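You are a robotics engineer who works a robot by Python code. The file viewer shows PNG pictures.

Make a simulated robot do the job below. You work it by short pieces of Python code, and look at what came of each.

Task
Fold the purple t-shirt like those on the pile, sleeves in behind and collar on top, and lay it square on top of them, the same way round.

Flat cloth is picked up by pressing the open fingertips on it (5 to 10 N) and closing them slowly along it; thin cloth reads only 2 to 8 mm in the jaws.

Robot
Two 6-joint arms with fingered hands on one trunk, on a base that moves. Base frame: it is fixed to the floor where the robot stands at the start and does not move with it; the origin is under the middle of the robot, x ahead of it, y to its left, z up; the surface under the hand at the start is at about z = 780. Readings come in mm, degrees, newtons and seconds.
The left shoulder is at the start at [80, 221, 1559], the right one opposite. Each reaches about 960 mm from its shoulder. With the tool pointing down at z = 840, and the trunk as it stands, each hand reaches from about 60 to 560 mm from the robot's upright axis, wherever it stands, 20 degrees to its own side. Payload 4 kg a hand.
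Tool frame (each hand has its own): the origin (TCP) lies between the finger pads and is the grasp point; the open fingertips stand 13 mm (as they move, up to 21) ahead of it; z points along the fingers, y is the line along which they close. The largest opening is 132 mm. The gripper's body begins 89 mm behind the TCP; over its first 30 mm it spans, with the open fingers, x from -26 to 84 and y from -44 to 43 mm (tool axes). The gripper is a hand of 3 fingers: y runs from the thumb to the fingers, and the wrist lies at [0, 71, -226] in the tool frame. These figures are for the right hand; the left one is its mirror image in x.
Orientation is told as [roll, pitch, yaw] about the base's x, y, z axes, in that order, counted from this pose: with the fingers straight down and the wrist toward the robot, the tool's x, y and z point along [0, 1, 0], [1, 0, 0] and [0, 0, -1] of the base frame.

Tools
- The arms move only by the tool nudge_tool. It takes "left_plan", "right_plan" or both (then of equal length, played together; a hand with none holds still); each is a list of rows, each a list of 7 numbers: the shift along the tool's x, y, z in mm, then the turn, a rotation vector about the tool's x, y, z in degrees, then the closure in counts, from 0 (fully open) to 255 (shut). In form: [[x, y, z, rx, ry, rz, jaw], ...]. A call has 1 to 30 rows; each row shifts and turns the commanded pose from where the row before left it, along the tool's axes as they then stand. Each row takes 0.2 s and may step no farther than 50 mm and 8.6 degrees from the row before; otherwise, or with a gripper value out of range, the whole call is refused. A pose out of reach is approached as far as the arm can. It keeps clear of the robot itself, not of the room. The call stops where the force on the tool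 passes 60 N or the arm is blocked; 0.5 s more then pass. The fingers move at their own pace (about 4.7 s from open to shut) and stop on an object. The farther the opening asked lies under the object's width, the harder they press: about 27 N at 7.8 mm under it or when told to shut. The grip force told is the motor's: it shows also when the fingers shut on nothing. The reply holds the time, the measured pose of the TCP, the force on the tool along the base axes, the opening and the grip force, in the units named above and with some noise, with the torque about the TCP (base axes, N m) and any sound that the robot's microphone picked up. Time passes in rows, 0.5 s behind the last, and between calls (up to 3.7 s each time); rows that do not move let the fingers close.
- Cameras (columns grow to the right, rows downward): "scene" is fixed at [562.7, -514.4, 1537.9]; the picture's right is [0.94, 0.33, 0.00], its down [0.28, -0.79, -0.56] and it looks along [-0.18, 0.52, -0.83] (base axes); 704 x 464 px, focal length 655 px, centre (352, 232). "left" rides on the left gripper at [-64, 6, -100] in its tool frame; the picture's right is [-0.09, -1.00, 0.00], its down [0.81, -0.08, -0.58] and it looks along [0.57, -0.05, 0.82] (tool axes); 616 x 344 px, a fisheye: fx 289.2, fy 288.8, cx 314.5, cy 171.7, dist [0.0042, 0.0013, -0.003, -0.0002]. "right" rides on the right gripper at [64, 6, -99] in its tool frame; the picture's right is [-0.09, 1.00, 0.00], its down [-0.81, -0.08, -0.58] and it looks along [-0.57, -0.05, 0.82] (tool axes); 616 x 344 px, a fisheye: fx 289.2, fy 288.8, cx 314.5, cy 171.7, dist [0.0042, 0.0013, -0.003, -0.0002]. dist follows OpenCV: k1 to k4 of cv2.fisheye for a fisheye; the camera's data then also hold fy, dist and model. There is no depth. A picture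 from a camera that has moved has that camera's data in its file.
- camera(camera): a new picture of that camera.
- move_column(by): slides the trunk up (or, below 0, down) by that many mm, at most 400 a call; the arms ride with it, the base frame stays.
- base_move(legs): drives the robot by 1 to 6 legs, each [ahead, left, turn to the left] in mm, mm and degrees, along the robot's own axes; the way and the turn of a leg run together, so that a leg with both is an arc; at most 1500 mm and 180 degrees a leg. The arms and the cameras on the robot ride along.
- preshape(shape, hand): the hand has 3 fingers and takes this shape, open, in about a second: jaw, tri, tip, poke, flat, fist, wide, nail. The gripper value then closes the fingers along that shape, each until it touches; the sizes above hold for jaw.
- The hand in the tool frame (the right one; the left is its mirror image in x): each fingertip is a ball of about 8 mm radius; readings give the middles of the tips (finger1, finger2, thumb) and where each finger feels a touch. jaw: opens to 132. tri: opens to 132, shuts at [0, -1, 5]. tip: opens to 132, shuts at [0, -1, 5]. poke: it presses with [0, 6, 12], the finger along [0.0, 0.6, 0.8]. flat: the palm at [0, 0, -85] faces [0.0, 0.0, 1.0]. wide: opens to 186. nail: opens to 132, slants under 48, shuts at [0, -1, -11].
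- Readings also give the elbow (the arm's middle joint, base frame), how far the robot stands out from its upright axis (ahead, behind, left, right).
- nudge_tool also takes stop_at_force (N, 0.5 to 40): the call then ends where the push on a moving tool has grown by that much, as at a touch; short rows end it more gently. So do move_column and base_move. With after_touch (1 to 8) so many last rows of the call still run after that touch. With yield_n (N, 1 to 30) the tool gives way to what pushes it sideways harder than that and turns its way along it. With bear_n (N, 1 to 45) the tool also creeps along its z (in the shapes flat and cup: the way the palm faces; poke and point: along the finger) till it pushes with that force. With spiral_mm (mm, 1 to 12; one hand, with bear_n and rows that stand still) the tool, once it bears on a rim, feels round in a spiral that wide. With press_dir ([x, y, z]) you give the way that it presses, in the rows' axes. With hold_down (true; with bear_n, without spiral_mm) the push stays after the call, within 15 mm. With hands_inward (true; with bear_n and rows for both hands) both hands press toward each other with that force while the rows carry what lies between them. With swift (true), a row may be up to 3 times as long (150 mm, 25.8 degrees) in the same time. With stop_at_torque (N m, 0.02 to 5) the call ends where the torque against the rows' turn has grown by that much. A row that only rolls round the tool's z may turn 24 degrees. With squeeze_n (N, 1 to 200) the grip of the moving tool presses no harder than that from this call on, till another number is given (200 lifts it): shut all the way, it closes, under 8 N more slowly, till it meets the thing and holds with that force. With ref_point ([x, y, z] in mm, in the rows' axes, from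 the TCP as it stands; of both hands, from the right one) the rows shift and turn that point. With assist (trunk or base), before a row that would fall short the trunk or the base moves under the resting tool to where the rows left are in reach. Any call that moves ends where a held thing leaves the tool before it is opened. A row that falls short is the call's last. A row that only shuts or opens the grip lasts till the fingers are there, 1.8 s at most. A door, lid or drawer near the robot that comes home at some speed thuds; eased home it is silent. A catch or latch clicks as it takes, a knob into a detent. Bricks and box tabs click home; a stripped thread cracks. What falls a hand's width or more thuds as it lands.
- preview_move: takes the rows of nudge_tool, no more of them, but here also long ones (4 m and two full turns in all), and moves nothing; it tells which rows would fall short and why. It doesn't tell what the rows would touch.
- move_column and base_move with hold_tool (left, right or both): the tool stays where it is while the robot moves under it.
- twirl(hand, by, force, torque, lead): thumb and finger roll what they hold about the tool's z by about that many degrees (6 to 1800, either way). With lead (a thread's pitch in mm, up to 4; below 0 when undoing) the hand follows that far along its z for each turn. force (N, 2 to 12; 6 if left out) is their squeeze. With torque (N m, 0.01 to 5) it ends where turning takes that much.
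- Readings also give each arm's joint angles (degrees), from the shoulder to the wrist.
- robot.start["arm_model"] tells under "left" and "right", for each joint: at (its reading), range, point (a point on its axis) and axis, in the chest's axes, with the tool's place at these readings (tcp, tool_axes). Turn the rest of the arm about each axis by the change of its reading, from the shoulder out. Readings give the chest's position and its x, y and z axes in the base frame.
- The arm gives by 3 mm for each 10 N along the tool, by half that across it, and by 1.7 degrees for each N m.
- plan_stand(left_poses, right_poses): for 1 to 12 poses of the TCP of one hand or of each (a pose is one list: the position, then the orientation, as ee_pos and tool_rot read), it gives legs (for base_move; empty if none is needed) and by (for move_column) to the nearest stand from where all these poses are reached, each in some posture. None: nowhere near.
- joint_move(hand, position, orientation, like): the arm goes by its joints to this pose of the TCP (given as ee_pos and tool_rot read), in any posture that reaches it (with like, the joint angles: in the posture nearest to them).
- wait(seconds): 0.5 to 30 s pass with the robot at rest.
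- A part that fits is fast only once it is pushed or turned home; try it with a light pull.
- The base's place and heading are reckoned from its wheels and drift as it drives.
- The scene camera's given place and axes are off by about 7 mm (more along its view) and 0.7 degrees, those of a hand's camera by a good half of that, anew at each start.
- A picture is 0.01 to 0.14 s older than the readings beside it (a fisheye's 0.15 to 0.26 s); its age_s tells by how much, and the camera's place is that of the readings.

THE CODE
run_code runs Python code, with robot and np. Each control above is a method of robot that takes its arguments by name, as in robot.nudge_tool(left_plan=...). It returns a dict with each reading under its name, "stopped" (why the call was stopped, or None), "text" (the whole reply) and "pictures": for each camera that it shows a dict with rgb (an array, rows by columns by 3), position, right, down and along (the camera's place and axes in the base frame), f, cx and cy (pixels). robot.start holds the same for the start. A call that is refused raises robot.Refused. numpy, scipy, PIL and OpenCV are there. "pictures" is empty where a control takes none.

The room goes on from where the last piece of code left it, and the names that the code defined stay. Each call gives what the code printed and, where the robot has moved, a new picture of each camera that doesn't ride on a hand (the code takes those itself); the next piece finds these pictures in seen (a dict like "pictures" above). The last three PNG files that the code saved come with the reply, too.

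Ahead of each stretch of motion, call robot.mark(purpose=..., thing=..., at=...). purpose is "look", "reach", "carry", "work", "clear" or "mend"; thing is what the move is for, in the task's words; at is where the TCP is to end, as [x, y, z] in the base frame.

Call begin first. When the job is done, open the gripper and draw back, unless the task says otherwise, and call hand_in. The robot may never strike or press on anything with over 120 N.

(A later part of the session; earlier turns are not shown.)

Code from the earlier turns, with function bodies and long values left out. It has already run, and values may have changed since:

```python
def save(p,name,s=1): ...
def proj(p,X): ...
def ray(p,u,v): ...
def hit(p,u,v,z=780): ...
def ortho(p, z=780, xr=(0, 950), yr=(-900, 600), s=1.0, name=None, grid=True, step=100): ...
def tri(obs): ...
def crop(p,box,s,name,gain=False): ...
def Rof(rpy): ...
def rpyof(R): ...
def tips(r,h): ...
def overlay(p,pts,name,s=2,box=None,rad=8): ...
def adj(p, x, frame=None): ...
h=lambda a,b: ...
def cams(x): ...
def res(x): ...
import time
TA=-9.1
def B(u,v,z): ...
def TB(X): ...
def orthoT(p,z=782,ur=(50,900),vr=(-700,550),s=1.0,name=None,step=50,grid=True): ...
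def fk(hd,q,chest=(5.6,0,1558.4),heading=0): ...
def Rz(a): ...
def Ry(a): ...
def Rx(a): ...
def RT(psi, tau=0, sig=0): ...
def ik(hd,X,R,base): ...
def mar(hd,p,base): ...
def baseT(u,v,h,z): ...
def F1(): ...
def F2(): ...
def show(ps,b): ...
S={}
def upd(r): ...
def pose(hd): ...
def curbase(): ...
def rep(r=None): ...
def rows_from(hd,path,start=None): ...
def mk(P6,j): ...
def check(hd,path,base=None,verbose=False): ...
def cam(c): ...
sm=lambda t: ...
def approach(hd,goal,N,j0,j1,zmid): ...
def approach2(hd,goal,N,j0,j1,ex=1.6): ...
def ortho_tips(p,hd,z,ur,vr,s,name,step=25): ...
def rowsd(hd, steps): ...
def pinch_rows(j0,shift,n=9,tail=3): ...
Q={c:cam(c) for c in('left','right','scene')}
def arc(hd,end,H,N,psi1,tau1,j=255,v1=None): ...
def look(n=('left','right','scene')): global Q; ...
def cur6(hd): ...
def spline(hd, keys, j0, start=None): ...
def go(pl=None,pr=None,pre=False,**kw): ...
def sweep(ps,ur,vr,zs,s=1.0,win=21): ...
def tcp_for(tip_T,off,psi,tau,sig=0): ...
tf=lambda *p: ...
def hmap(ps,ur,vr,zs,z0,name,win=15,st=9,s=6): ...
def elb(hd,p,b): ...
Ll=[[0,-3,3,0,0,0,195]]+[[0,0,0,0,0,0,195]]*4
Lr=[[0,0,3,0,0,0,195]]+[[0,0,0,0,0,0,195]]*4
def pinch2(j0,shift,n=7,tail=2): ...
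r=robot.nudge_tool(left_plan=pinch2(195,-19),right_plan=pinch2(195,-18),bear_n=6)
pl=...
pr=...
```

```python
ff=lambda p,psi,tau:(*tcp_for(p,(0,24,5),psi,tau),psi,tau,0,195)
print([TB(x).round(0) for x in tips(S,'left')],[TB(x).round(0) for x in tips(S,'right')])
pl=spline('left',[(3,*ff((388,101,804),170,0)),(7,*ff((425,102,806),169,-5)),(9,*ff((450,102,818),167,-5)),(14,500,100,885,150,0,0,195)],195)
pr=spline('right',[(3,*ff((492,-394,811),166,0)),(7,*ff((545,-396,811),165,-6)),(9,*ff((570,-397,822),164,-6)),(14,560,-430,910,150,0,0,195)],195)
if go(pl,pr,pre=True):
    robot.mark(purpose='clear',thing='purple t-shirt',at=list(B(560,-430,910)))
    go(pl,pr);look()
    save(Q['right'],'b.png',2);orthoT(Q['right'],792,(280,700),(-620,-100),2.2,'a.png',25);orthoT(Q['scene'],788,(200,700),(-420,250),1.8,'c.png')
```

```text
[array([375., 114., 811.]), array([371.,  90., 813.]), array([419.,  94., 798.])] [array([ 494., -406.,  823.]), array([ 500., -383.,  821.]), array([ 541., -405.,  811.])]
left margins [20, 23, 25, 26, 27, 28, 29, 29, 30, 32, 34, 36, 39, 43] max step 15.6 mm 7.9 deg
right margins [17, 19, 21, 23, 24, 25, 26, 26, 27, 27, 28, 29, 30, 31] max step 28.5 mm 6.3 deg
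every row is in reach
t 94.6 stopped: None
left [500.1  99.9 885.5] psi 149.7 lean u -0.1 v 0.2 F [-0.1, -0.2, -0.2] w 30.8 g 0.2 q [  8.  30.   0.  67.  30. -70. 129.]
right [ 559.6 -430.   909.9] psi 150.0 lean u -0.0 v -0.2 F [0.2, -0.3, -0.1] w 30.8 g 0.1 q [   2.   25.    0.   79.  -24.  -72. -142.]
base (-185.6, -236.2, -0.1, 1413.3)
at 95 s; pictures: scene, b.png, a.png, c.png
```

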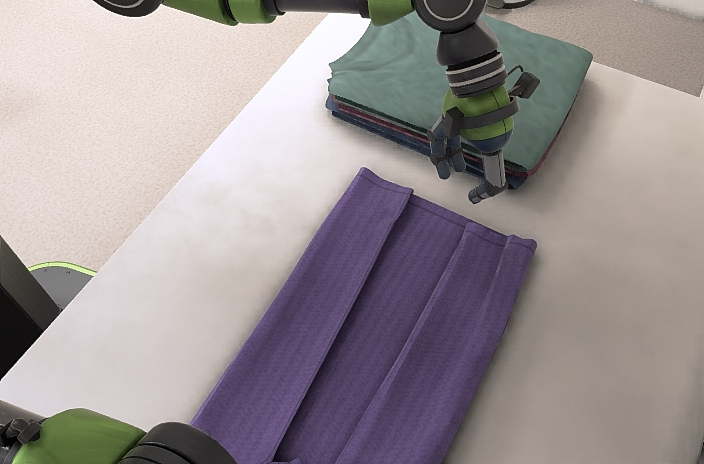

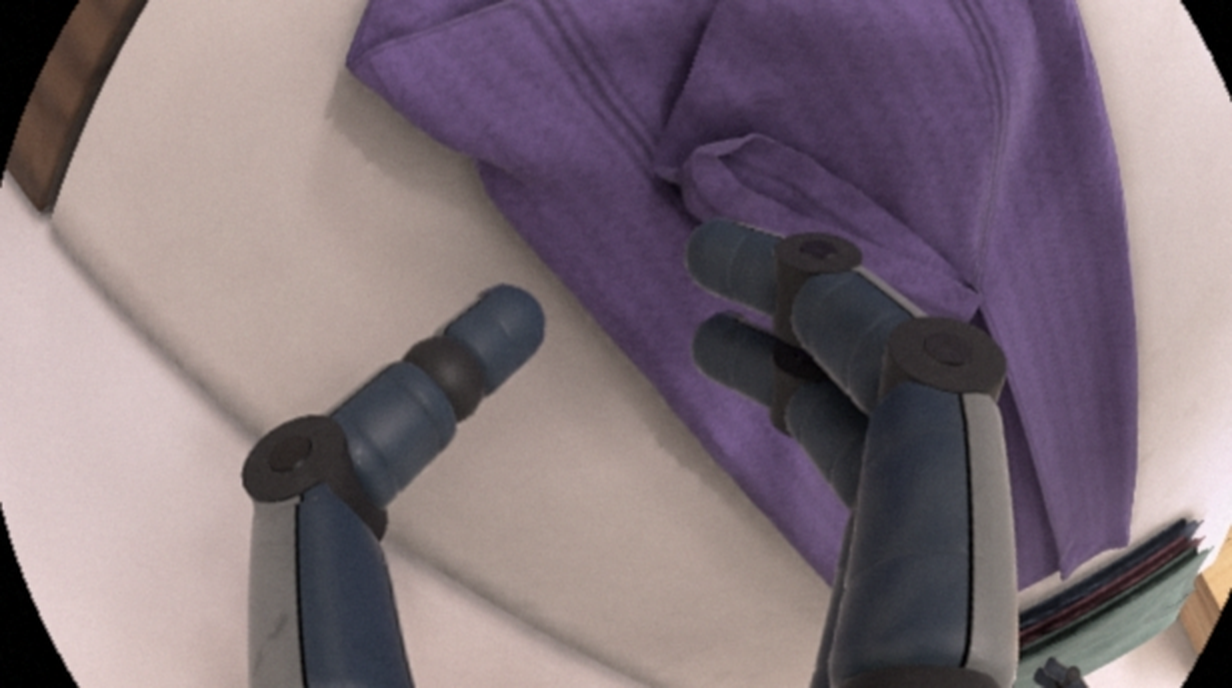

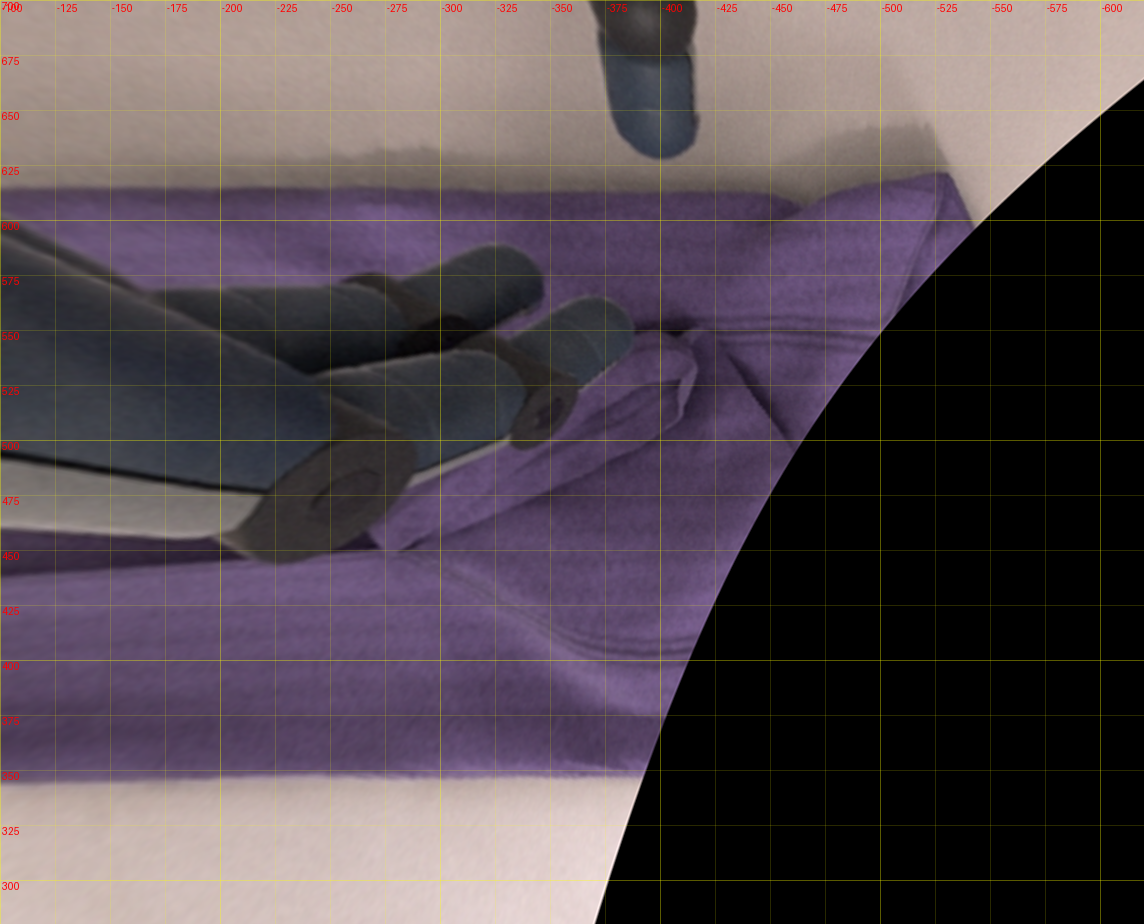

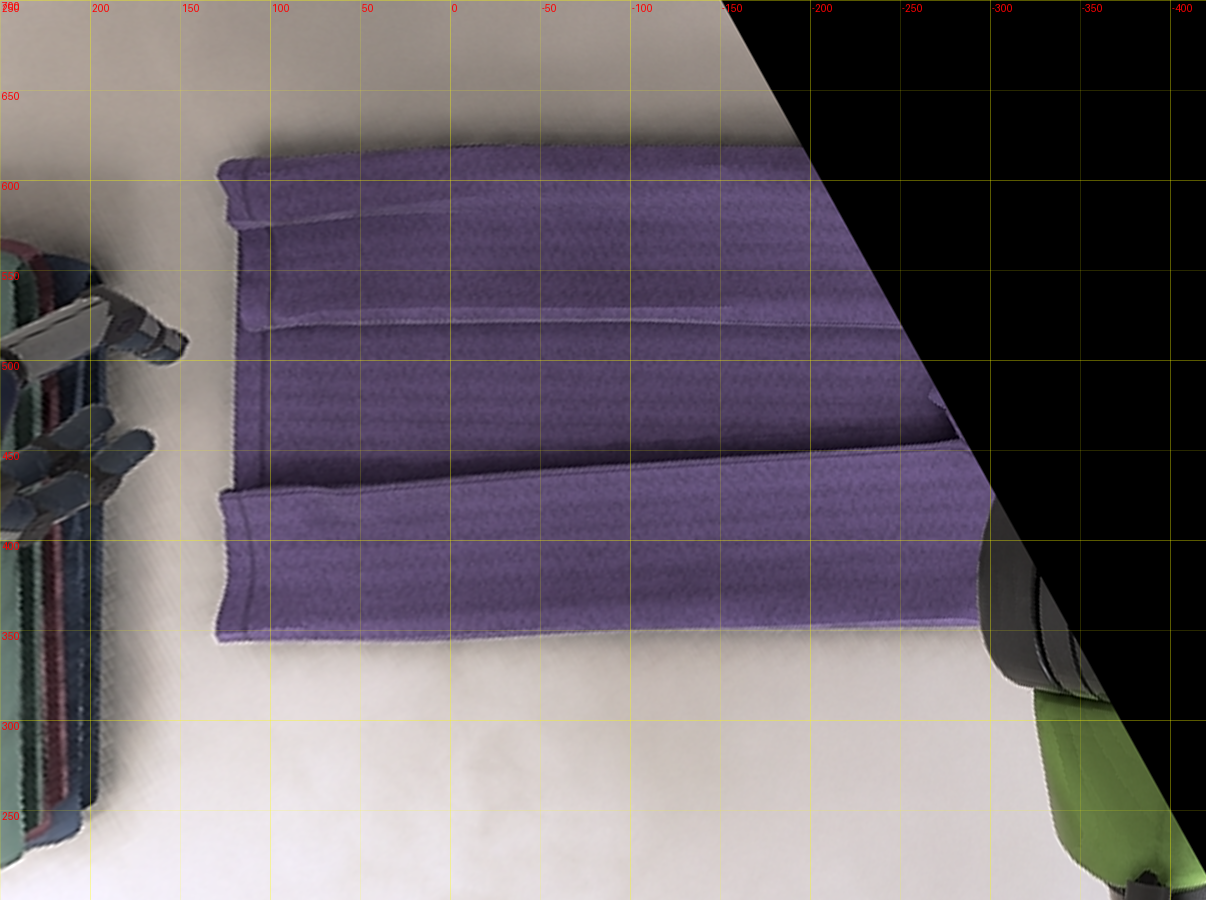

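```python
Q4=dict(Q)
pr=spline('right',[(8,*ff((463,-388,832),168,-8))],195)
if go(None,pr,pre=True):
    robot.mark(purpose='mend',thing='near sleeve cuff of the purple t-shirt',at=list(B(487,-390,835)))
    go(None,pr);look()
    hmap([Q4['right'],Q['right']],(400,600),(-450,-250),np.arange(780,835,1.),805,'a.png',s=5)
    save(Q['right'],'b.png',2)
```

```text
right margins [30, 28, 27, 26, 25, 24, 23, 22] max step 13.5 mm 2.5 deg
every row is in reach
t 96.8 stopped: None
left [500.   99.9 885.6] psi 149.7 lean u -0.1 v 0.3 F [0.1, 0.0, -0.3] w 30.8 g 0.0 q [  8.  30.   0.  67.  30. -70. 129.]
right [ 485.9 -392.8  840.1] psi 167.7 lean u -8.1 v 0.2 F [0.5, 0.0, 0.2] w 30.8 g 0.1 q [  -3.    7.    0.   91.  -21.  -54. -150.]
base (-185.6, -236.2, -0.1, 1413.3)
at 97 s; pictures: scene, a.png, b.png
```

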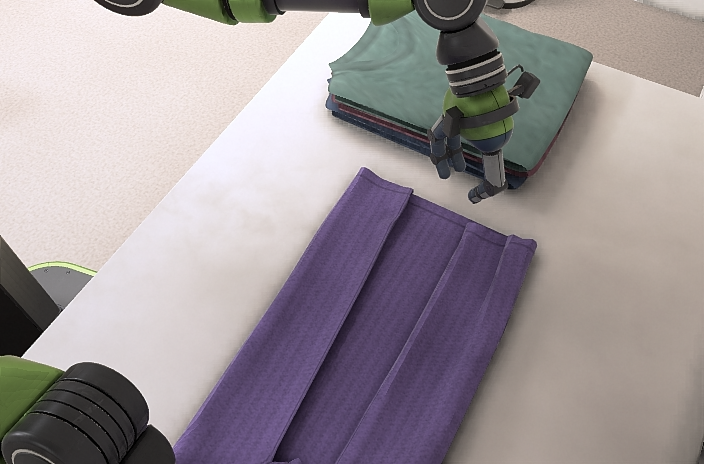

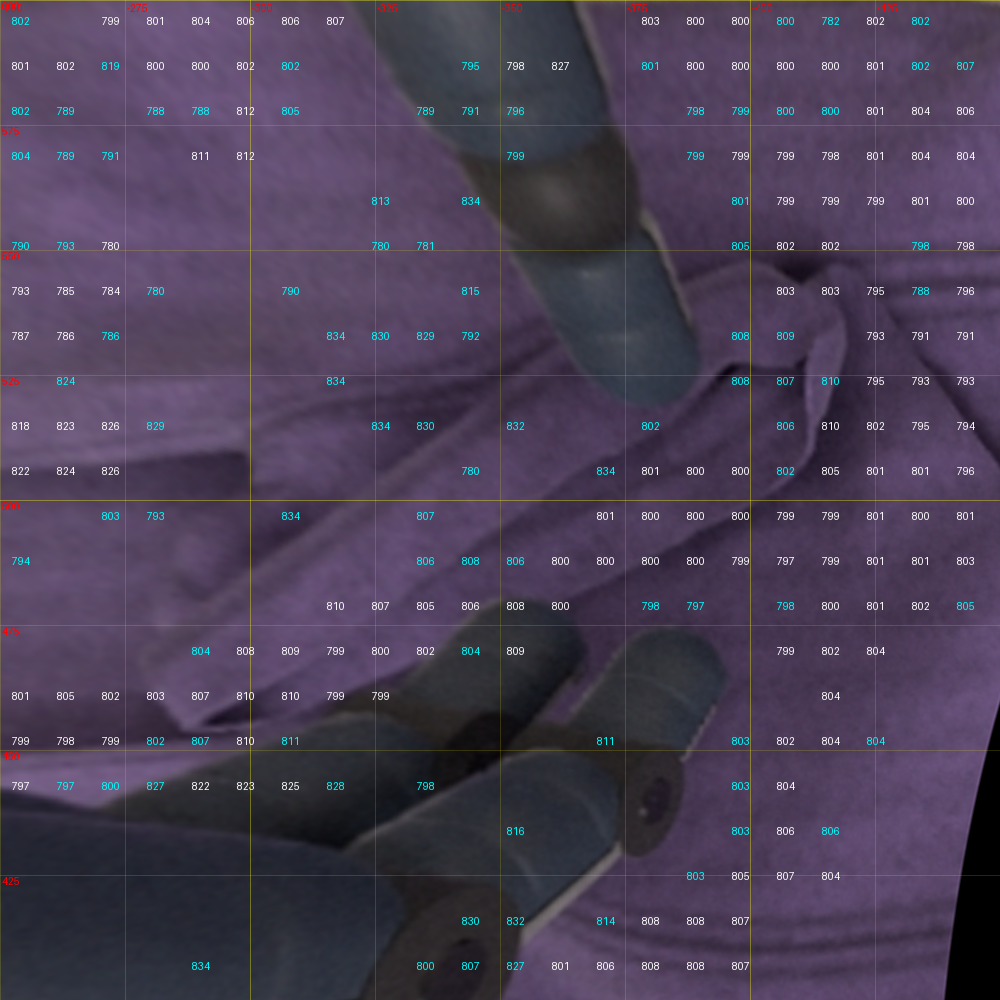

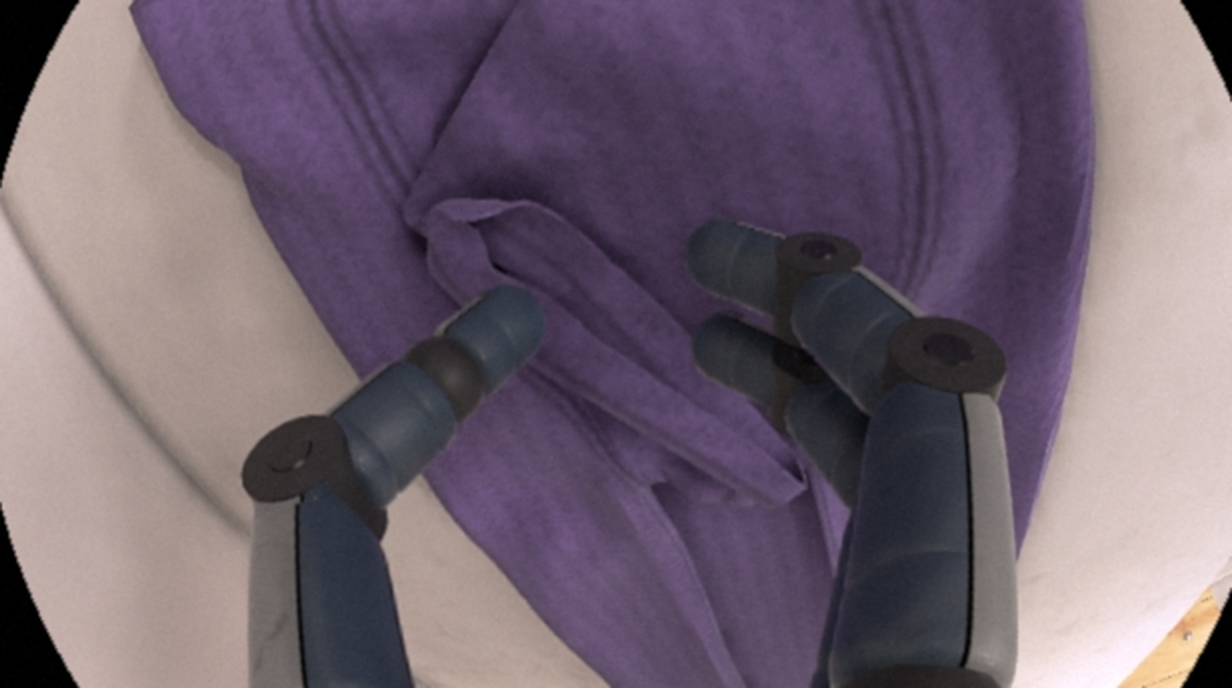

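```python
def segd(a,b,c,d):
    t=np.linspace(0,1,9)[:,None];Pp=a+(b-a)*t;e=d-c
    s=np.clip(((Pp-c)@e)/max(e@e,1e-9),0,1)[:,None];return np.linalg.norm(Pp-(c+e*s),axis=1).min()
def caps(hd,X,R,s):
    palm=X+R@np.array([0,0,-115.]);cm=X+R@np.array([-68 if hd=='left' else 68,6,-100.])
    return [(s['S'],s['E'],62),(s['E'],s['W'],52),(s['W'],palm,54),(cm,cm+1e-3,20),(palm,X,30)]
from functools import lru_cache
@lru_cache(None)
def RTc(a,b,c): return RT(a,b,c)
def both(pL,pR,b):
    out=[];cs=[]
    for hd,p in(('left',pL),('right',pR)):
        X=B(*p[:3]);R=RTc(*p[3:6]);s=ik(hd,X,R,b)
        if s is None: return -99,-99,-99
        E=Rz(-b[2])@(s['E']-np.array([b[0],b[1],0]))
        out.append((s['m'],np.hypot(max(E[0]+50,0),max(abs(E[1])-100,0))-68));cs.append(caps(hd,X,R,s))
    dd=min(segd(a,b_,c,d)-r1-r2 for a,b_,r1 in cs[0][1:] for c,d,r2 in cs[1])
    return min(out[0][0],out[1][0]),min(out[0][1],out[1][1]),dd
def pair(v,z,sig,psi=90): return (588,v,z,psi,0,sig),(372,v,z,psi,0,sig)
def score(ps,b,cut=-5):
    m=99
    for p in ps:
        j,e,d=both(*p,b);m=min(m,j,e/2+5,d/2)
        if m<cut: break
    return m
t0=time.time()
Ap=[pair(105,796,0),pair(-40,1020,0),pair(50,930,0)]
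Bp=[pair(-510,825,-28),pair(-585,850,-5),pair(-370,1020,-15),pair(-465,930,-22),pair(-228,803,20)]
res_={}
for hh in(-25,-35,-45):
  for z in(1413,1350):
    for u in(-130,-80,-30):
        A={v:score(Ap,baseT(u,v,hh,z)) for v in range(0,301,50)}
        Bs={v:score(Bp,baseT(u,v,hh,z)) for v in range(-400,-49,50)}
        print(hh,z,u,[int(x) for x in A.values()],[int(x) for x in Bs.values()])
print(time.time()-t0)
```

```text
-25 1413 -130 [-99, -99, -99, -11, -7, -1, -99] [-99, -99, -99, -99, -99, -99, -99, -99]
-25 1413 -80 [-99, -34, -27, -18, -8, -2, 0] [-14, -14, -99, -99, -99, -99, -99, -99]
-25 1413 -30 [-43, -39, -29, -18, -8, -5, -1] [-19, -19, -18, -99, -99, -99, -99, -99]
-25 1350 -130 [-99, -43, -34, -24, -15, -5, -2] [-16, -99, -99, -99, -99, -99, -99, -99]
-25 1350 -80 [-52, -43, -33, -23, -14, -8, -5] [-21, -22, -21, -99, -99, -99, -99, -99]
-25 1350 -30 [-49, -39, -29, -19, -9, -11, -7] [-26, -26, -26, -24, -99, -99, -99, -99]
-35 1413 -130 [-99, -99, -99, -99, -12, -3, 2] [-20, -12, -99, -99, -99, -99, -99, -99]
-35 1413 -80 [-99, -99, -34, -25, -15, -5, 3] [-15, -10, -10, -99, -99, -99, -99, -99]
-35 1413 -30 [-99, -45, -36, -24, -13, -3, 0] [-15, -15, -15, -13, -99, -99, -99, -99]
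-35 1350 -130 [-99, -99, -40, -30, -21, -11, -2] [-14, -11, -11, -99, -99, -99, -99, -99]
-35 1350 -80 [-99, -47, -37, -27, -18, -8, -2] [-17, -17, -17, -16, -99, -99, -99, -99]
-35 1350 -30 [-50, -44, -33, -23, -13, -8, -5] [-23, -23, -22, -21, -19, -99, -99, -99]
-45 1413 -130 [-99, -99, -99, -99, -99, -99, -99] [-6, -15, -8, -99, -99, -99, -99, -99]
-45 1413 -80 [-99, -99, -99, -32, -22, -11, -2] [-19, -11, -6, -5, -99, -99, -99, -99]
-45 1413 -30 [-99, -99, -44, -32, -20, -8, 0] [-15, -12, -11, -10, -8, -99, -99, -99]
-45 1350 -130 [-99, -99, -99, -99, -27, -17, -8] [-5, -10, -6, -6, -99, -99, -99, -99]
-45 1350 -80 [-99, -99, -42, -33, -23, -13, -4] [-16, -13, -13, -12, -10, -99, -99, -99]
-45 1350 -30 [-42, -50, -40, -29, -18, -8, -2] [-19, -19, -18, -17, -15, -13, -99, -99]
0.22029376029968262
at 97 s; pictures: none, as the robot has not moved
```

```python
def pair(v,z,sig,pL,pR,tR=0): return (588,v,z,pL,0,sig),(372,v,z,pR,tR,sig)
t0=time.time()
rows=[]
for pL in(90,120,150,175):
 for pR in(90,120,150,175):
  for hh in(0,-15,-30,-45):
   for z in(1480,1413):
    for u in(-130,-70,-10):
        Ap=[pair(105,796,0,pL,pR),pair(-10,1000,0,pL,pR)]
        Bp=[pair(-510,825,-15,pL,pR),pair(-410,1000,-10,pL,pR)]
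        A={v:score(Ap,baseT(u,v,hh,z)) for v in range(-100,301,50)}
        Bs={v:score(Bp,baseT(u,v,hh,z)) for v in range(-450,-49,50)}
        best=max(((min(a,b),va,vb) for va,a in A.items() for vb,b in Bs.items() if va-vb<=400),default=None)
        rows.append((round(float(best[0]),1),pL,pR,hh,z,u,best[1],best[2]))
rows.sort(reverse=True)
for r_ in rows[:20]:print(r_)
print(time.time()-t0)
```

```text
(14.5, 90, 150, -30, 1480, -10, 150, -250)
(10.3, 90, 150, -30, 1413, -10, 200, -200)
(9.1, 90, 150, -45, 1480, -10, 200, -200)
(7.2, 90, 175, 0, 1480, -10, -50, -450)
(6.8, 90, 150, -45, 1413, -10, 200, -200)
(6.6, 120, 150, -30, 1480, -10, 150, -250)
(6.0, 120, 150, -15, 1413, -10, 150, -250)
(5.5, 120, 150, -45, 1413, -70, 250, -150)
(5.4, 120, 150, -45, 1480, -70, 200, -200)
(5.2, 90, 175, -15, 1480, -10, 0, -400)
(4.3, 120, 150, -45, 1480, -10, 200, -200)
(4.1, 90, 175, -15, 1413, -70, 50, -350)
(3.7, 90, 150, -15, 1480, -10, 50, -350)
(3.7, 90, 120, -45, 1413, -10, 250, -150)
(3.6, 120, 175, -45, 1480, -10, 150, -250)
(3.6, 90, 175, -45, 1480, -10, 150, -250)
(3.5, 120, 150, -30, 1413, -10, 200, -200)
(3.3, 120, 175, -15, 1480, -10, 50, -350)
(3.3, 90, 150, -45, 1480, -70, 150, -250)
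(3.1, 120, 175, -45, 1480, -70, 150, -250)
3.4126498699188232
at 97 s; pictures: none, as the robot has not moved
```

```python
t0=time.time()
rows=[]
for pL in(80,90,100):
 for pR in(135,145):
  for hh in(-22,-30,-38):
   for z in(1413,1450,1490):
    for u in(-40,-10,20):
        Ap=[pair(105,796,0,pL,pR),pair(60,920,0,pL,pR),pair(-10,1000,-3,pL,pR)]
        Bp=[pair(-510,822,-20,pL,pR),pair(-480,920,-15,pL,pR),pair(-390,1000,-3,pL,pR)]
        A={v:score(Ap,baseT(u,v,hh,z)) for v in range(60,201,20)}
        Bs={v:score(Bp,baseT(u,v,hh,z)) for v in range(-320,-179,20)}
        best=max(((min(a,b),va,vb) for va,a in A.items() for vb,b in Bs.items() if va-vb==380),default=None)
        rows.append((round(float(best[0]),1),pL,pR,hh,z,u,best[1],best[2]))
rows.sort(reverse=True)
for r_ in rows[:10]+[r_ for r_ in rows if r_[4]==1413][:5]:print(r_)
# grasp at the fold
rows=[]
for pL,pR in((90,90),(90,105),(90,120)):
 for hh in(-30,-45):
  for z in(1413,1480):
   for u in(-70,-10,30):
    for v in range(-200,201,40):
        rows.append((round(float(score([pair(-228,803,20,pL,pR),pair(-300,1000,10,pL,pR),pair(-350,1150,0,pL,pR)],baseT(u,v,hh,z))),1),pL,pR,hh,z,u,v))
rows.sort(reverse=True);print(rows[:8]);print([r_ for r_ in rows if r_[2]==90][:6])
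```

```text
(12.6, 90, 145, -30, 1413, 20, 180, -200)
(12.6, 80, 145, -30, 1413, 20, 180, -200)
(12.6, 80, 145, -38, 1490, 20, 160, -220)
(12.4, 90, 135, -30, 1413, 20, 200, -180)
(11.9, 100, 145, -30, 1450, 20, 180, -200)
(11.6, 100, 145, -30, 1413, 20, 180, -200)
(11.4, 100, 145, -38, 1490, 20, 180, -200)
(11.2, 90, 145, -38, 1490, 20, 160, -220)
(10.9, 80, 135, -38, 1450, 20, 200, -180)
(10.8, 80, 145, -38, 1450, 20, 180, -200)
(12.6, 90, 145, -30, 1413, 20, 180, -200)
(12.6, 80, 145, -30, 1413, 20, 180, -200)
(12.4, 90, 135, -30, 1413, 20, 200, -180)
(11.6, 100, 145, -30, 1413, 20, 180, -200)
(10.6, 80, 145, -38, 1413, -10, 200, -180)
[(17.9, 90, 120, -45, 1480, -70, 80), (16.1, 90, 120, -45, 1480, -10, 120), (16.0, 90, 120, -45, 1413, -70, 160), (15.6, 90, 120, -45, 1480, -10, 160), (15.5, 90, 120, -45, 1480, -70, 40), (15.4, 90, 105, -45, 1480, 30, 200), (14.7, 90, 105, -45, 1480, -10, 160), (13.6, 90, 120, -45, 1480, 30, 120)]
[(10.5, 90, 90, -45, 1480, 30, 200), (9.2, 90, 90, -45, 1480, -10, 160), (7.2, 90, 90, -45, 1480, 30, 160), (7.2, 90, 90, -45, 1413, -70, 160), (6.1, 90, 90, -45, 1413, -10, 200), (6.0, 90, 90, -45, 1480, -10, 120)]
at 97 s; pictures: none, as the robot has not moved
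```

```python
def legclear(u,v,hh,leg=(145,430)):
    d=Rz(-hh)[:2,:2]@(np.array(leg)-[u,v]);q=np.maximum(np.abs(d)-190,0);return np.linalg.norm(q)-100
rows=[]
for pR in(138,146):
  for hh in(-24,-30,-36,-42):
   for z in(1450,1480,1510):
    for u in(-30,0,30,55):
      for v in range(90,181,15):
        if legclear(u,v,hh)<25: continue
        Ap=[pair(105,796,0,90,pR),pair(60,920,0,90,pR),pair(-10,1000,-3,90,pR)]
        Bp=[pair(-510,822,-20,90,pR),pair(-480,920,-15,90,pR),pair(-390,1000,-3,90,pR)]
        a=score(Ap,baseT(u,v,hh,z));b=score(Bp,baseT(u,v-380,hh,z))
        rows.append((round(float(min(a,b)),1),round(float(a),1),round(float(b),1),pR,hh,z,u,v))
rows.sort(reverse=True)
for r_ in rows[:10]:print(r_)
```

```text
(11.7, 11.7, 23.2, 146, -24, 1510, 55, 105)
(10.8, 10.8, 19.6, 146, -24, 1480, 55, 120)
(9.8, 9.8, 19.5, 146, -30, 1510, 30, 120)
(9.7, 9.7, 16.4, 146, -24, 1480, 30, 120)
(8.5, 8.5, 17.7, 146, -24, 1450, 30, 135)
(8.1, 8.1, 23.4, 146, -30, 1510, 55, 105)
(7.1, 7.1, 23.5, 146, -24, 1510, 55, 90)
(7.1, 7.1, 19.9, 138, -24, 1510, 55, 105)
(6.8, 6.8, 16.8, 138, -24, 1480, 55, 120)
(6.6, 6.6, 20.2, 146, -24, 1480, 55, 105)
at 97 s; pictures: none, as the robot has not moved
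```

```python
def leg_to(u,v,hh):
    x,y,h0=S['robot x, y, heading'];X=B(u,v,0);th=hh+TA-h0
    d=Rz(-h0-th/2)@np.array([X[0]-x,X[1]-y,0]);a=np.radians(th)/2
    k=np.sin(a)/a if abs(a)>1e-6 else 1
    return [float(d[0]/k),float(d[1]/k),float(th)]
robot.mark(purpose='reach',thing='hem corners of the purple t-shirt',at=list(B(372,105,796)))
r=robot.move_column(by=75);rep(r)
lg=leg_to(35,120,-26);print(lg)
r=robot.base_move(legs=[lg]);rep(r);print(TB([*S['robot x, y, heading'][:2],0]));look()
orthoT(Q['left'],788,(250,750),(-300,300),1.8,'a.png');orthoT(Q['right'],790,(100,750),(-650,200),1.5,'b.png')
```

```text
t 98.2 stopped: None
left [500.1 100.  959.8] psi 149.7 lean u -0.1 v 0.3 F [-0.4, -0.3, -0.2] w 30.8 g 0.0 q [  8.  30.   0.  67.  30. -70. 129.]
right [ 485.7 -393.3  914.1] psi 167.7 lean u -8.0 v 0.2 F [0.2, -0.1, -0.2] w 30.8 g 0.0 q [  -3.    7.    0.   91.  -20.  -54. -150.]
base (-185.7, -236.2, -0.1, 1487.7)
[124.3912205743173, 411.5175277614416, -35.0]
t 101.1 stopped: None
left [767.9  49.1 961.8] psi 115.2 lean u -0.1 v 0.2 F [0.5, -0.5, 0.1] w 30.8 g 0.1 q [  8.  30.   0.  67.  30. -70. 129.]
right [ 476.7 -349.8  914.8] psi 133.1 lean u -6.7 v 4.6 F [0.6, 0.2, -0.2] w 30.8 g 0.0 q [  -3.    7.    0.   91.  -20.  -54. -150.]
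base (48.8, 115.2, -34.4, 1487.6)
[ 29.96598442 121.46818422   0.        ]
at 101 s; pictures: scene, a.png, b.png
```

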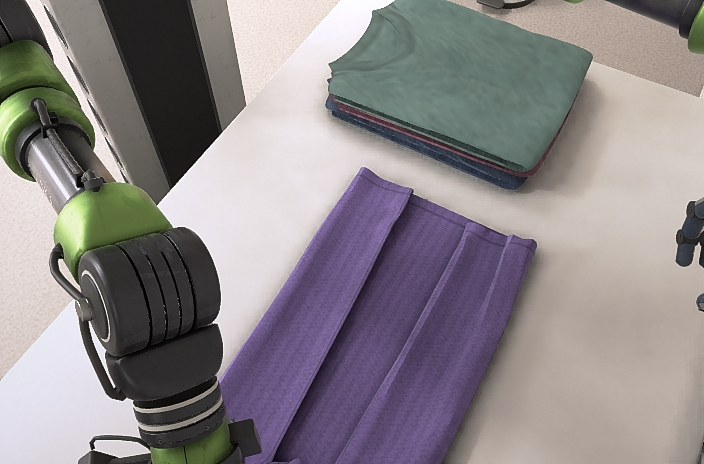

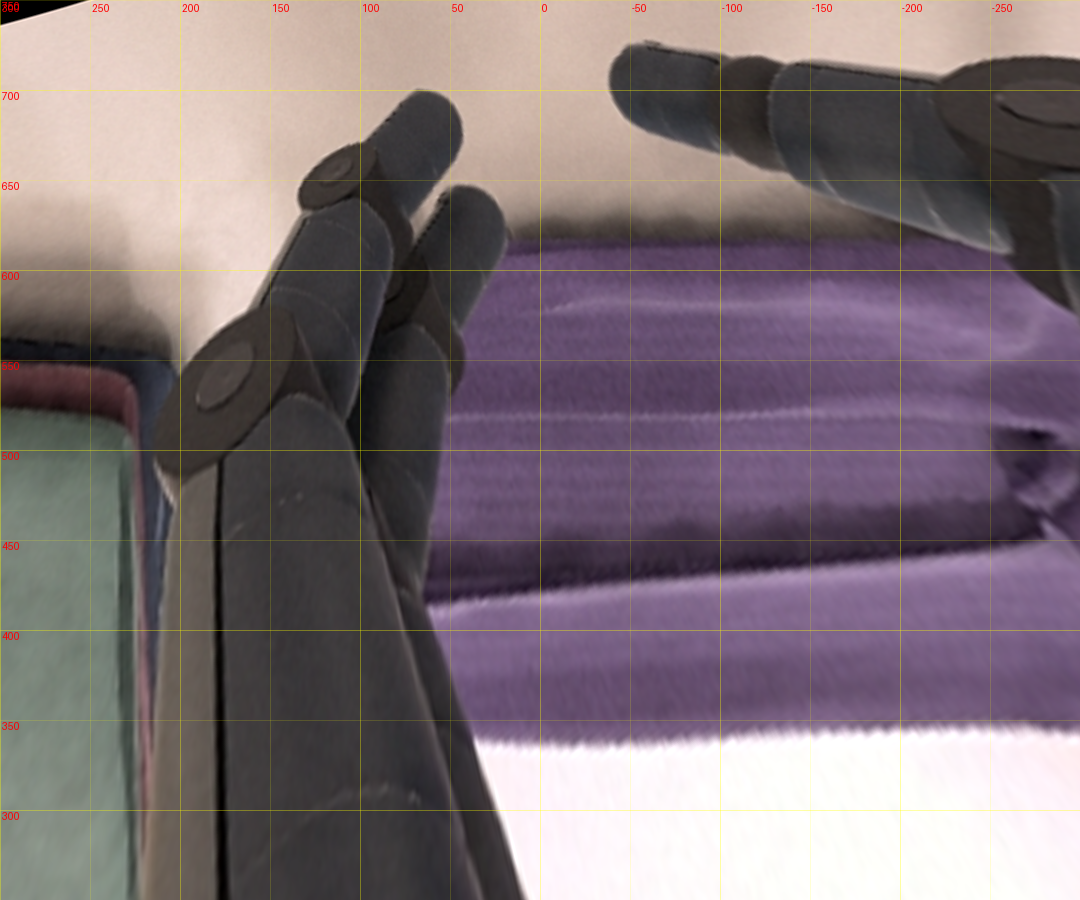

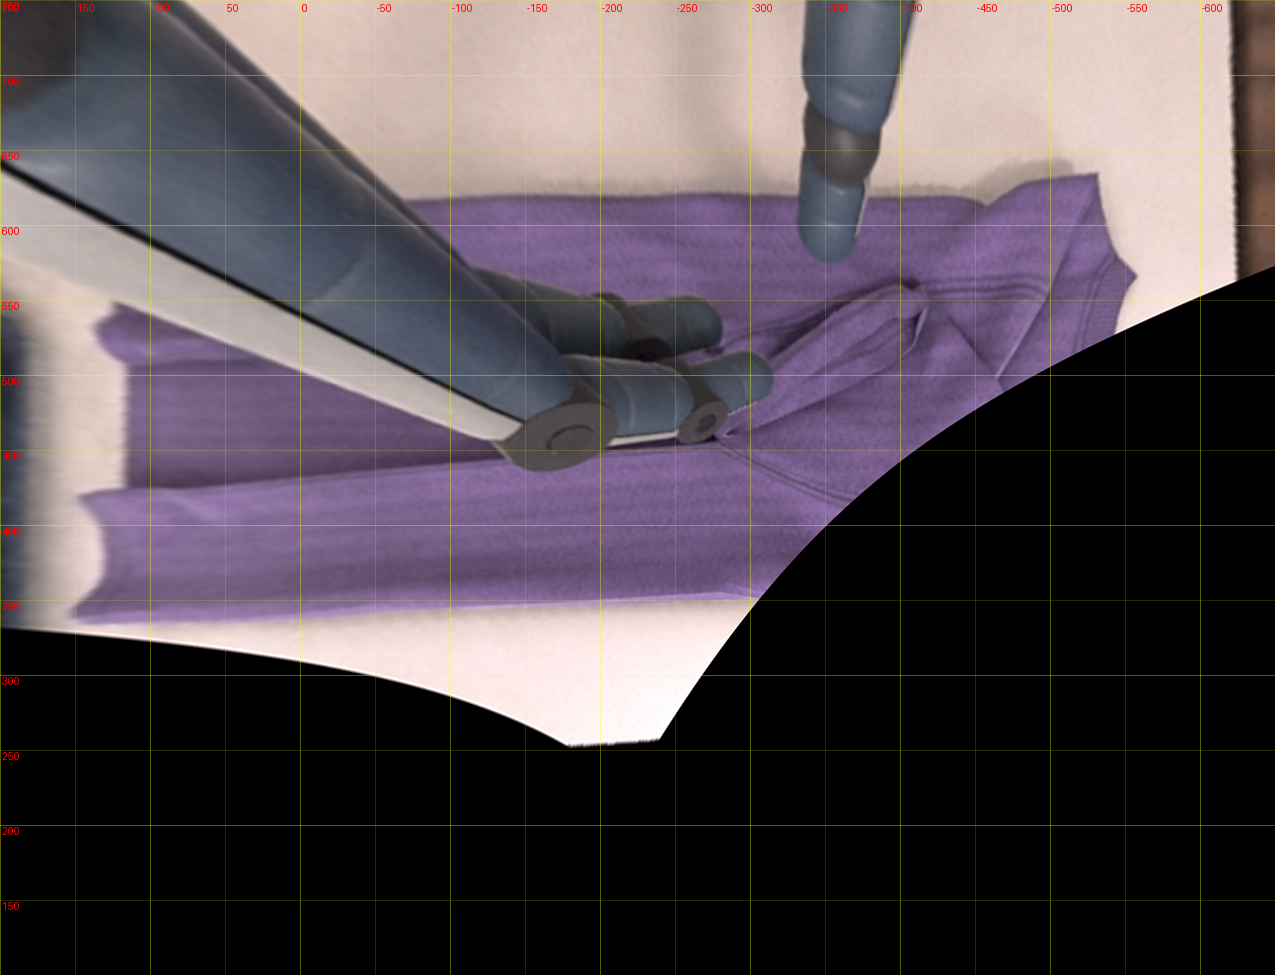

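```python
pl=spline('left',[(6,660,75,915,102,0,0,195),(15,581,96,835,90,0,0,195)],195)
pr=spline('right',[(8,405,-90,890,140,-2,2,195),(15,369,98,835,146,0,0,195)],195)
def chk2(pl,pr,b=None):
    b=b or curbase();o=[]
    for (X1,R1,_),(X2,R2,_) in zip(pl,pr):
        s1,s2=ik('left',X1,R1,b),ik('right',X2,R2,b)
        if s1 is None or s2 is None: o.append(-99);continue
        o.append(int(min(segd(a,b_,c,d)-r1-r2 for a,b_,r1 in caps('left',X1,R1,s1)[1:] for c,d,r2 in caps('right',X2,R2,s2))))
    print('arm gap',o)
chk2(pl,pr)
if go(pl,pr,pre=True):
    go(pl,pr);look()
    ortho_tips(Q['left'],'left',788,(470,670),(0,220),4.5,'a.png');ortho_tips(Q['right'],'right',788,(280,480),(0,220),4.5,'b.png')
```

```text
arm gap [343, 316, 288, 261, 234, 208, 183, 158, 134, 111, 89, 67, 47, 28, 10]
left margins [43, 41, 40, 38, 38, 37, 37, 37, 36, 36, 37, 37, 37, 38, 38] max step 23.2 mm 2.5 deg
right margins [24, 27, 31, 34, 38, 41, 44, 44, 42, 40, 39, 38, 37, 37, 37] max step 36.7 mm 1.2 deg
every row is in reach
t 105.4 stopped: None
left [582.1  97.3 834.2] psi 90.0 lean u 0.2 v -0.0 F [0.3, -0.2, 0.4] w 30.8 g 0.1 q [  8.   4.   0.  84.  39. -77. 102.]
right [368.9  98.7 834.9] psi 146.0 lean u 0.2 v 0.1 F [0.1, -0.1, -0.2] w 30.8 g 0.0 q [ -65.    2.    0.   85.  -39.  -78. -101.]
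base (49.1, 115.4, -34.4, 1487.6)
at 105 s; pictures: scene, a.png, b.png
```

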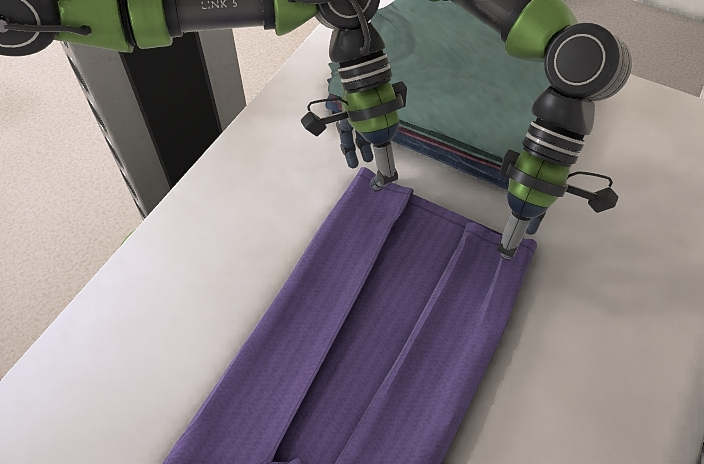

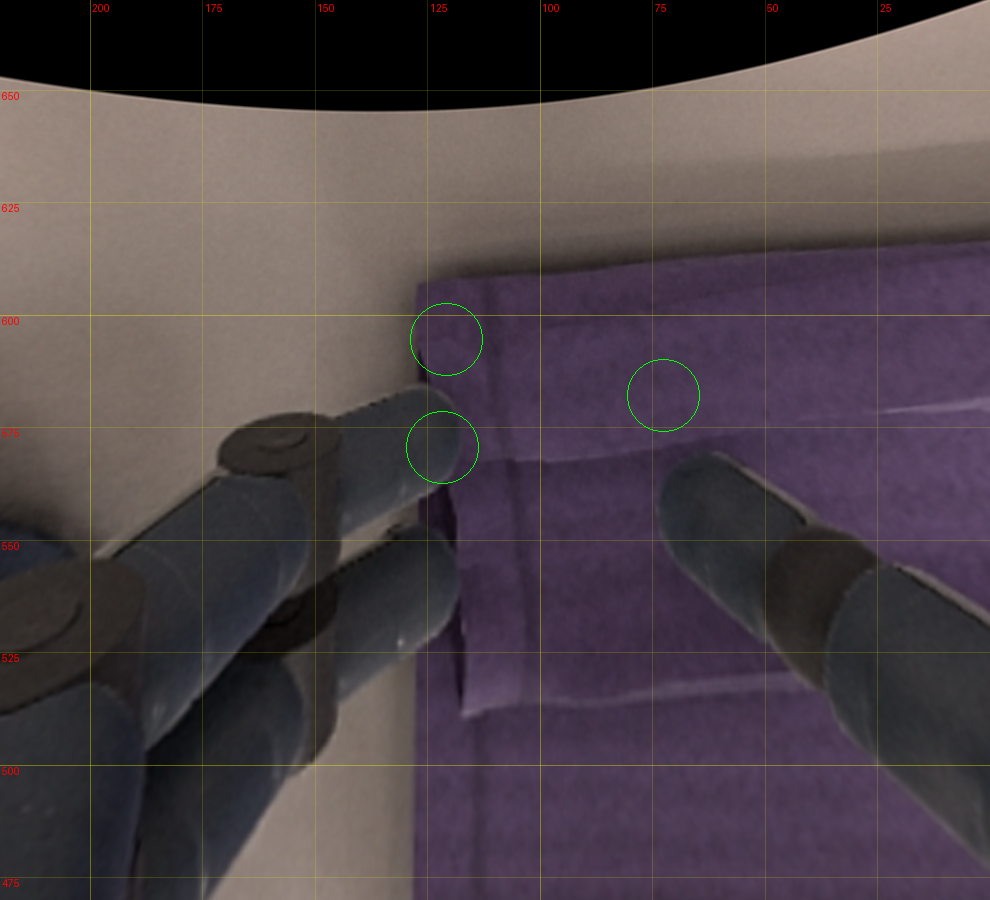

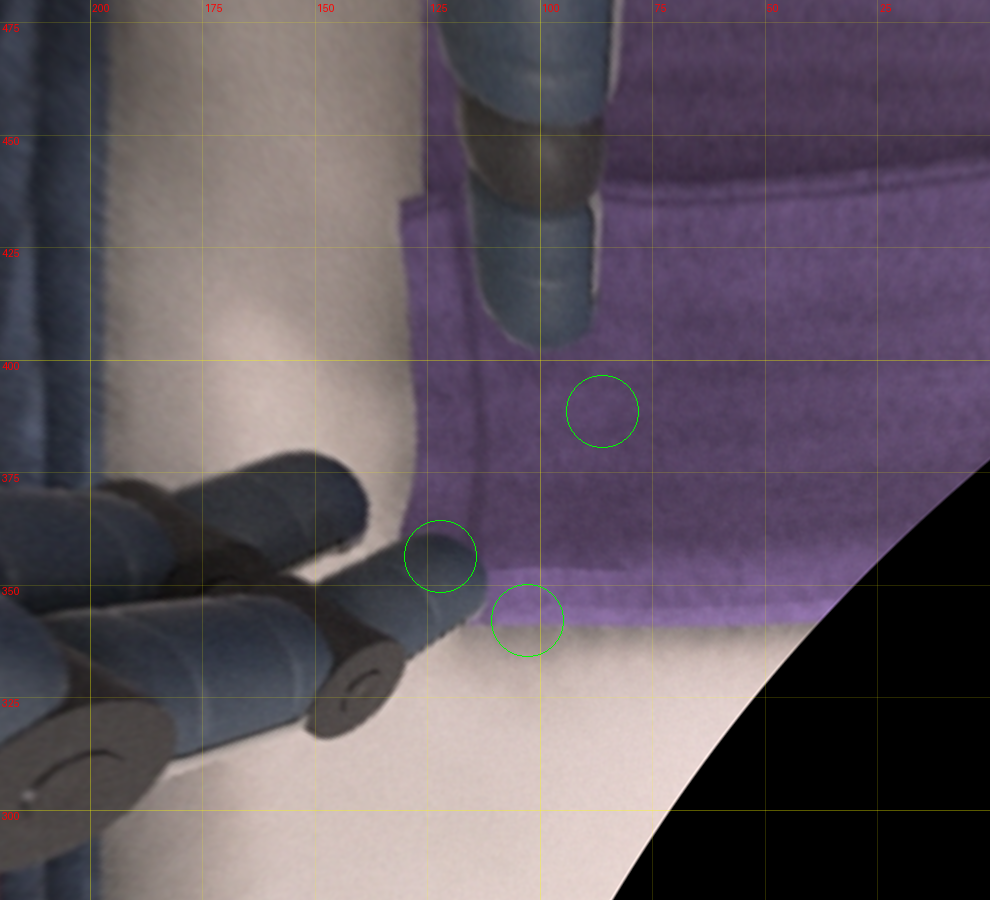

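```python
pl=spline('left',[(4,583,99,803,90,0,-.8,195)],195);pr=spline('right',[(4,369,100,803,146,.6,-.4,195)],195)
tl=pl+[mk((583,81,797,90,0,-.8),255)];tr=pr+[mk((384,90,797,146,.6,-.4),255)]
chk2(tl,tr)
if go(tl,tr,pre=True):
    robot.mark(purpose='work',thing='pinch the hem of the purple t-shirt',at=list(B(384,90,796)))
    z5=[[0,0,0,0,0,0,195]]*4
    r=robot.nudge_tool(left_plan=rows_from('left',pl)+z5,right_plan=rows_from('right',pr)+z5,bear_n=7);rep(r)
    r=robot.nudge_tool(left_plan=pinch2(195,-17),right_plan=pinch2(195,-17),bear_n=7);rep(r);look()
    print(S['left_fingertips'],S['right_fingertips'])
    save(Q['left'],'a.png',2);save(Q['right'],'b.png',2)
```

```text
arm gap [12, 14, 17, 20, 18]
left margins [39, 40, 41, 42, 45] max step 19.0 mm 0.2 deg
right margins [38, 39, 41, 42, 44] max step 19.0 mm 0.2 deg
every row is in reach
t 107.7 stopped: None
left [583.5  98.1 798.7] psi 90.1 lean u -0.1 v -0.8 F [-0.7, 1.4, 8.2] w 30.0 g 0.1 q [  8.   5.   0.  76.  39. -72.  98.]
right [369.9 100.5 797.9] psi 146.0 lean u 0.3 v -0.4 F [-1.5, -1.0, 9.1] w 30.4 g 0.1 q [-65.   4.   0.  77. -40. -72. -97.]
base (49.1, 115.4, -34.4, 1487.6)
t 109.8 stopped: None
left [583.   82.3 794.8] psi 90.1 lean u 0.0 v -0.8 F [0.5, 2.0, 6.9] w 11.0 g 26.8 q [  6.   6.   0.  74.  39. -70.  99.]
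right [382.8  91.5 794.5] psi 146.0 lean u 0.4 v -0.4 F [-1.5, 0.8, 6.7] w 14.8 g 27.7 q [-63.   5.   0.  76. -40. -70. -98.]
base (49.0, 115.4, -34.4, 1487.6)
[[-11.0, 5.7, 1.4], [12.4, 6.9, 1.8], [0.5, -4.3, -2.2]] [[12.4, 10.5, 3.0], [-10.6, 9.1, 2.4], [0.1, -7.2, -0.9]]
at 110 s; pictures: scene, a.png, b.png
```

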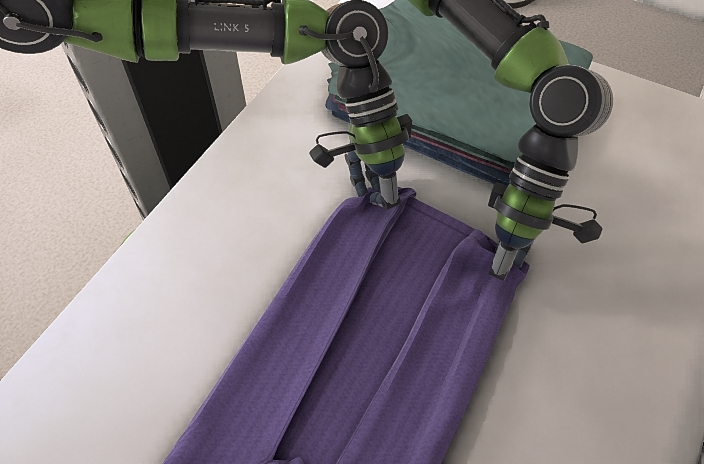

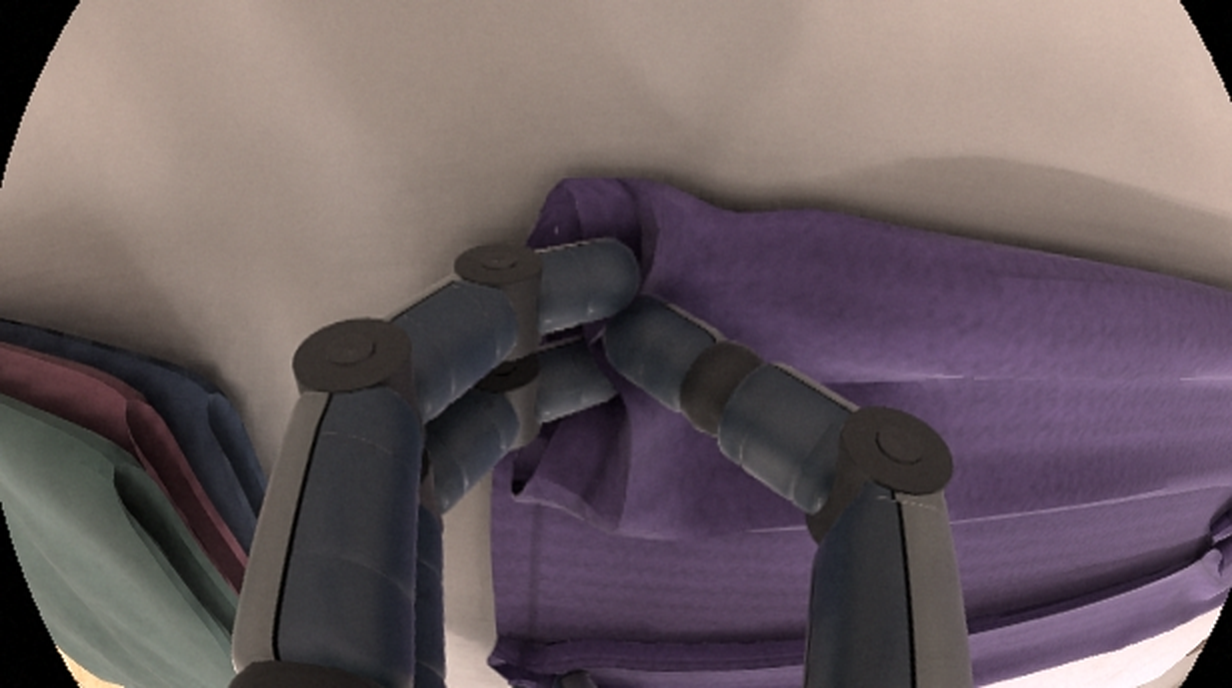

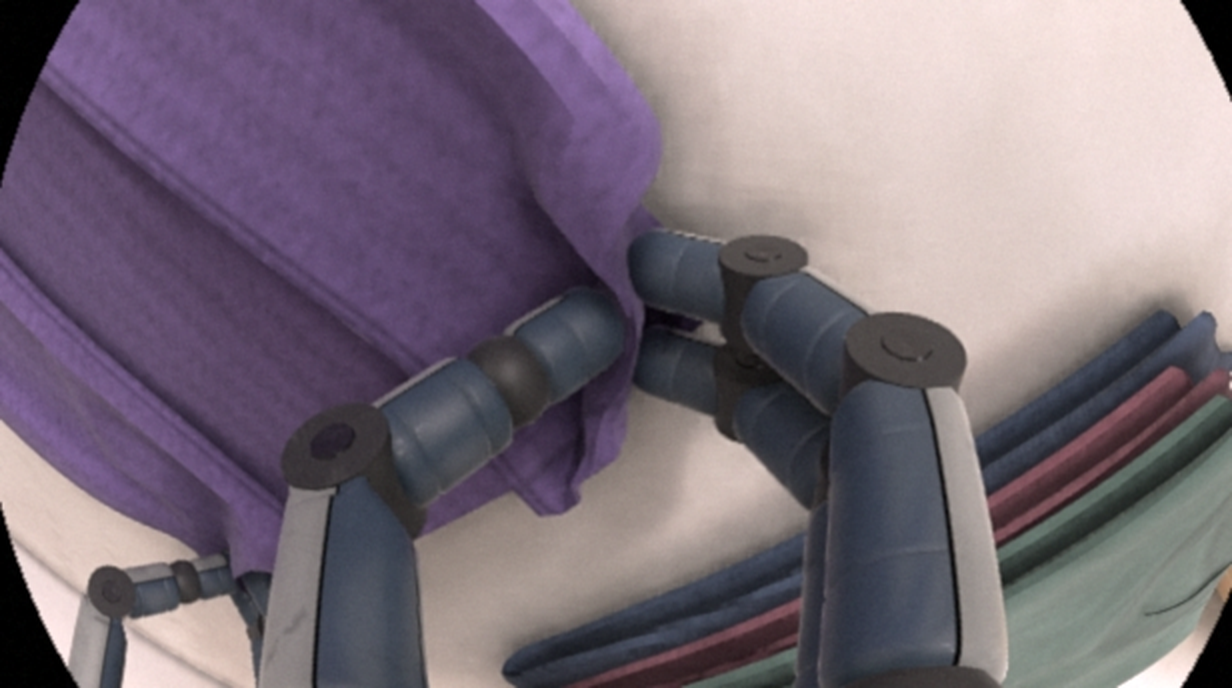

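```python
pl=spline('left',[(3,583,74,822,90,0,-1,255),(8,583,38,910,90,0,-2,255),(13,583,-25,1000,90,0,-4,255)],255)
pr=spline('right',[(3,383,83,822,145,0,-1,255),(8,383,46,910,143,0,-2,255),(13,383,-18,1000,141,0,-4,255)],255)
chk2(pl,pr)
if go(pl,pr,pre=True):
    robot.mark(purpose='work',thing='fold the hem of the purple t-shirt up to the collar',at=list(B(383,-500,825)))
    go(pl,pr);look()
    save(Q['left'],'a.png',2);save(Q['right'],'b.png',2);save(Q['scene'],'c.png',2)
```

```text
arm gap [18, 17, 15, 14, 14, 16, 19, 24, 29, 35, 42, 47, 51]
left margins [44, 43, 42, 40, 39, 37, 35, 33, 31, 29, 28, 26, 24] max step 23.5 mm 0.5 deg
right margins [44, 42, 41, 39, 37, 35, 33, 31, 29, 27, 26, 24, 22] max step 23.6 mm 0.6 deg
every row is in reach
t 115.2 stopped: None
left [582.  -25.6 997.7] psi 90.0 lean u 0.1 v -3.8 F [0.5, -0.1, -0.6] w 8.7 g 26.8 q [ -8.  14.   0.  98.  29. -90. 130.]
right [383.1 -19.  997. ] psi 141.4 lean u 0.2 v -4.0 F [0.3, -0.1, -0.3] w 13.3 g 27.4 q [ -46.   -3.    0.  119.  -30.  -92. -127.]
base (49.1, 115.4, -34.4, 1487.6)
at 116 s; pictures: scene, a.png, b.png, c.png
```

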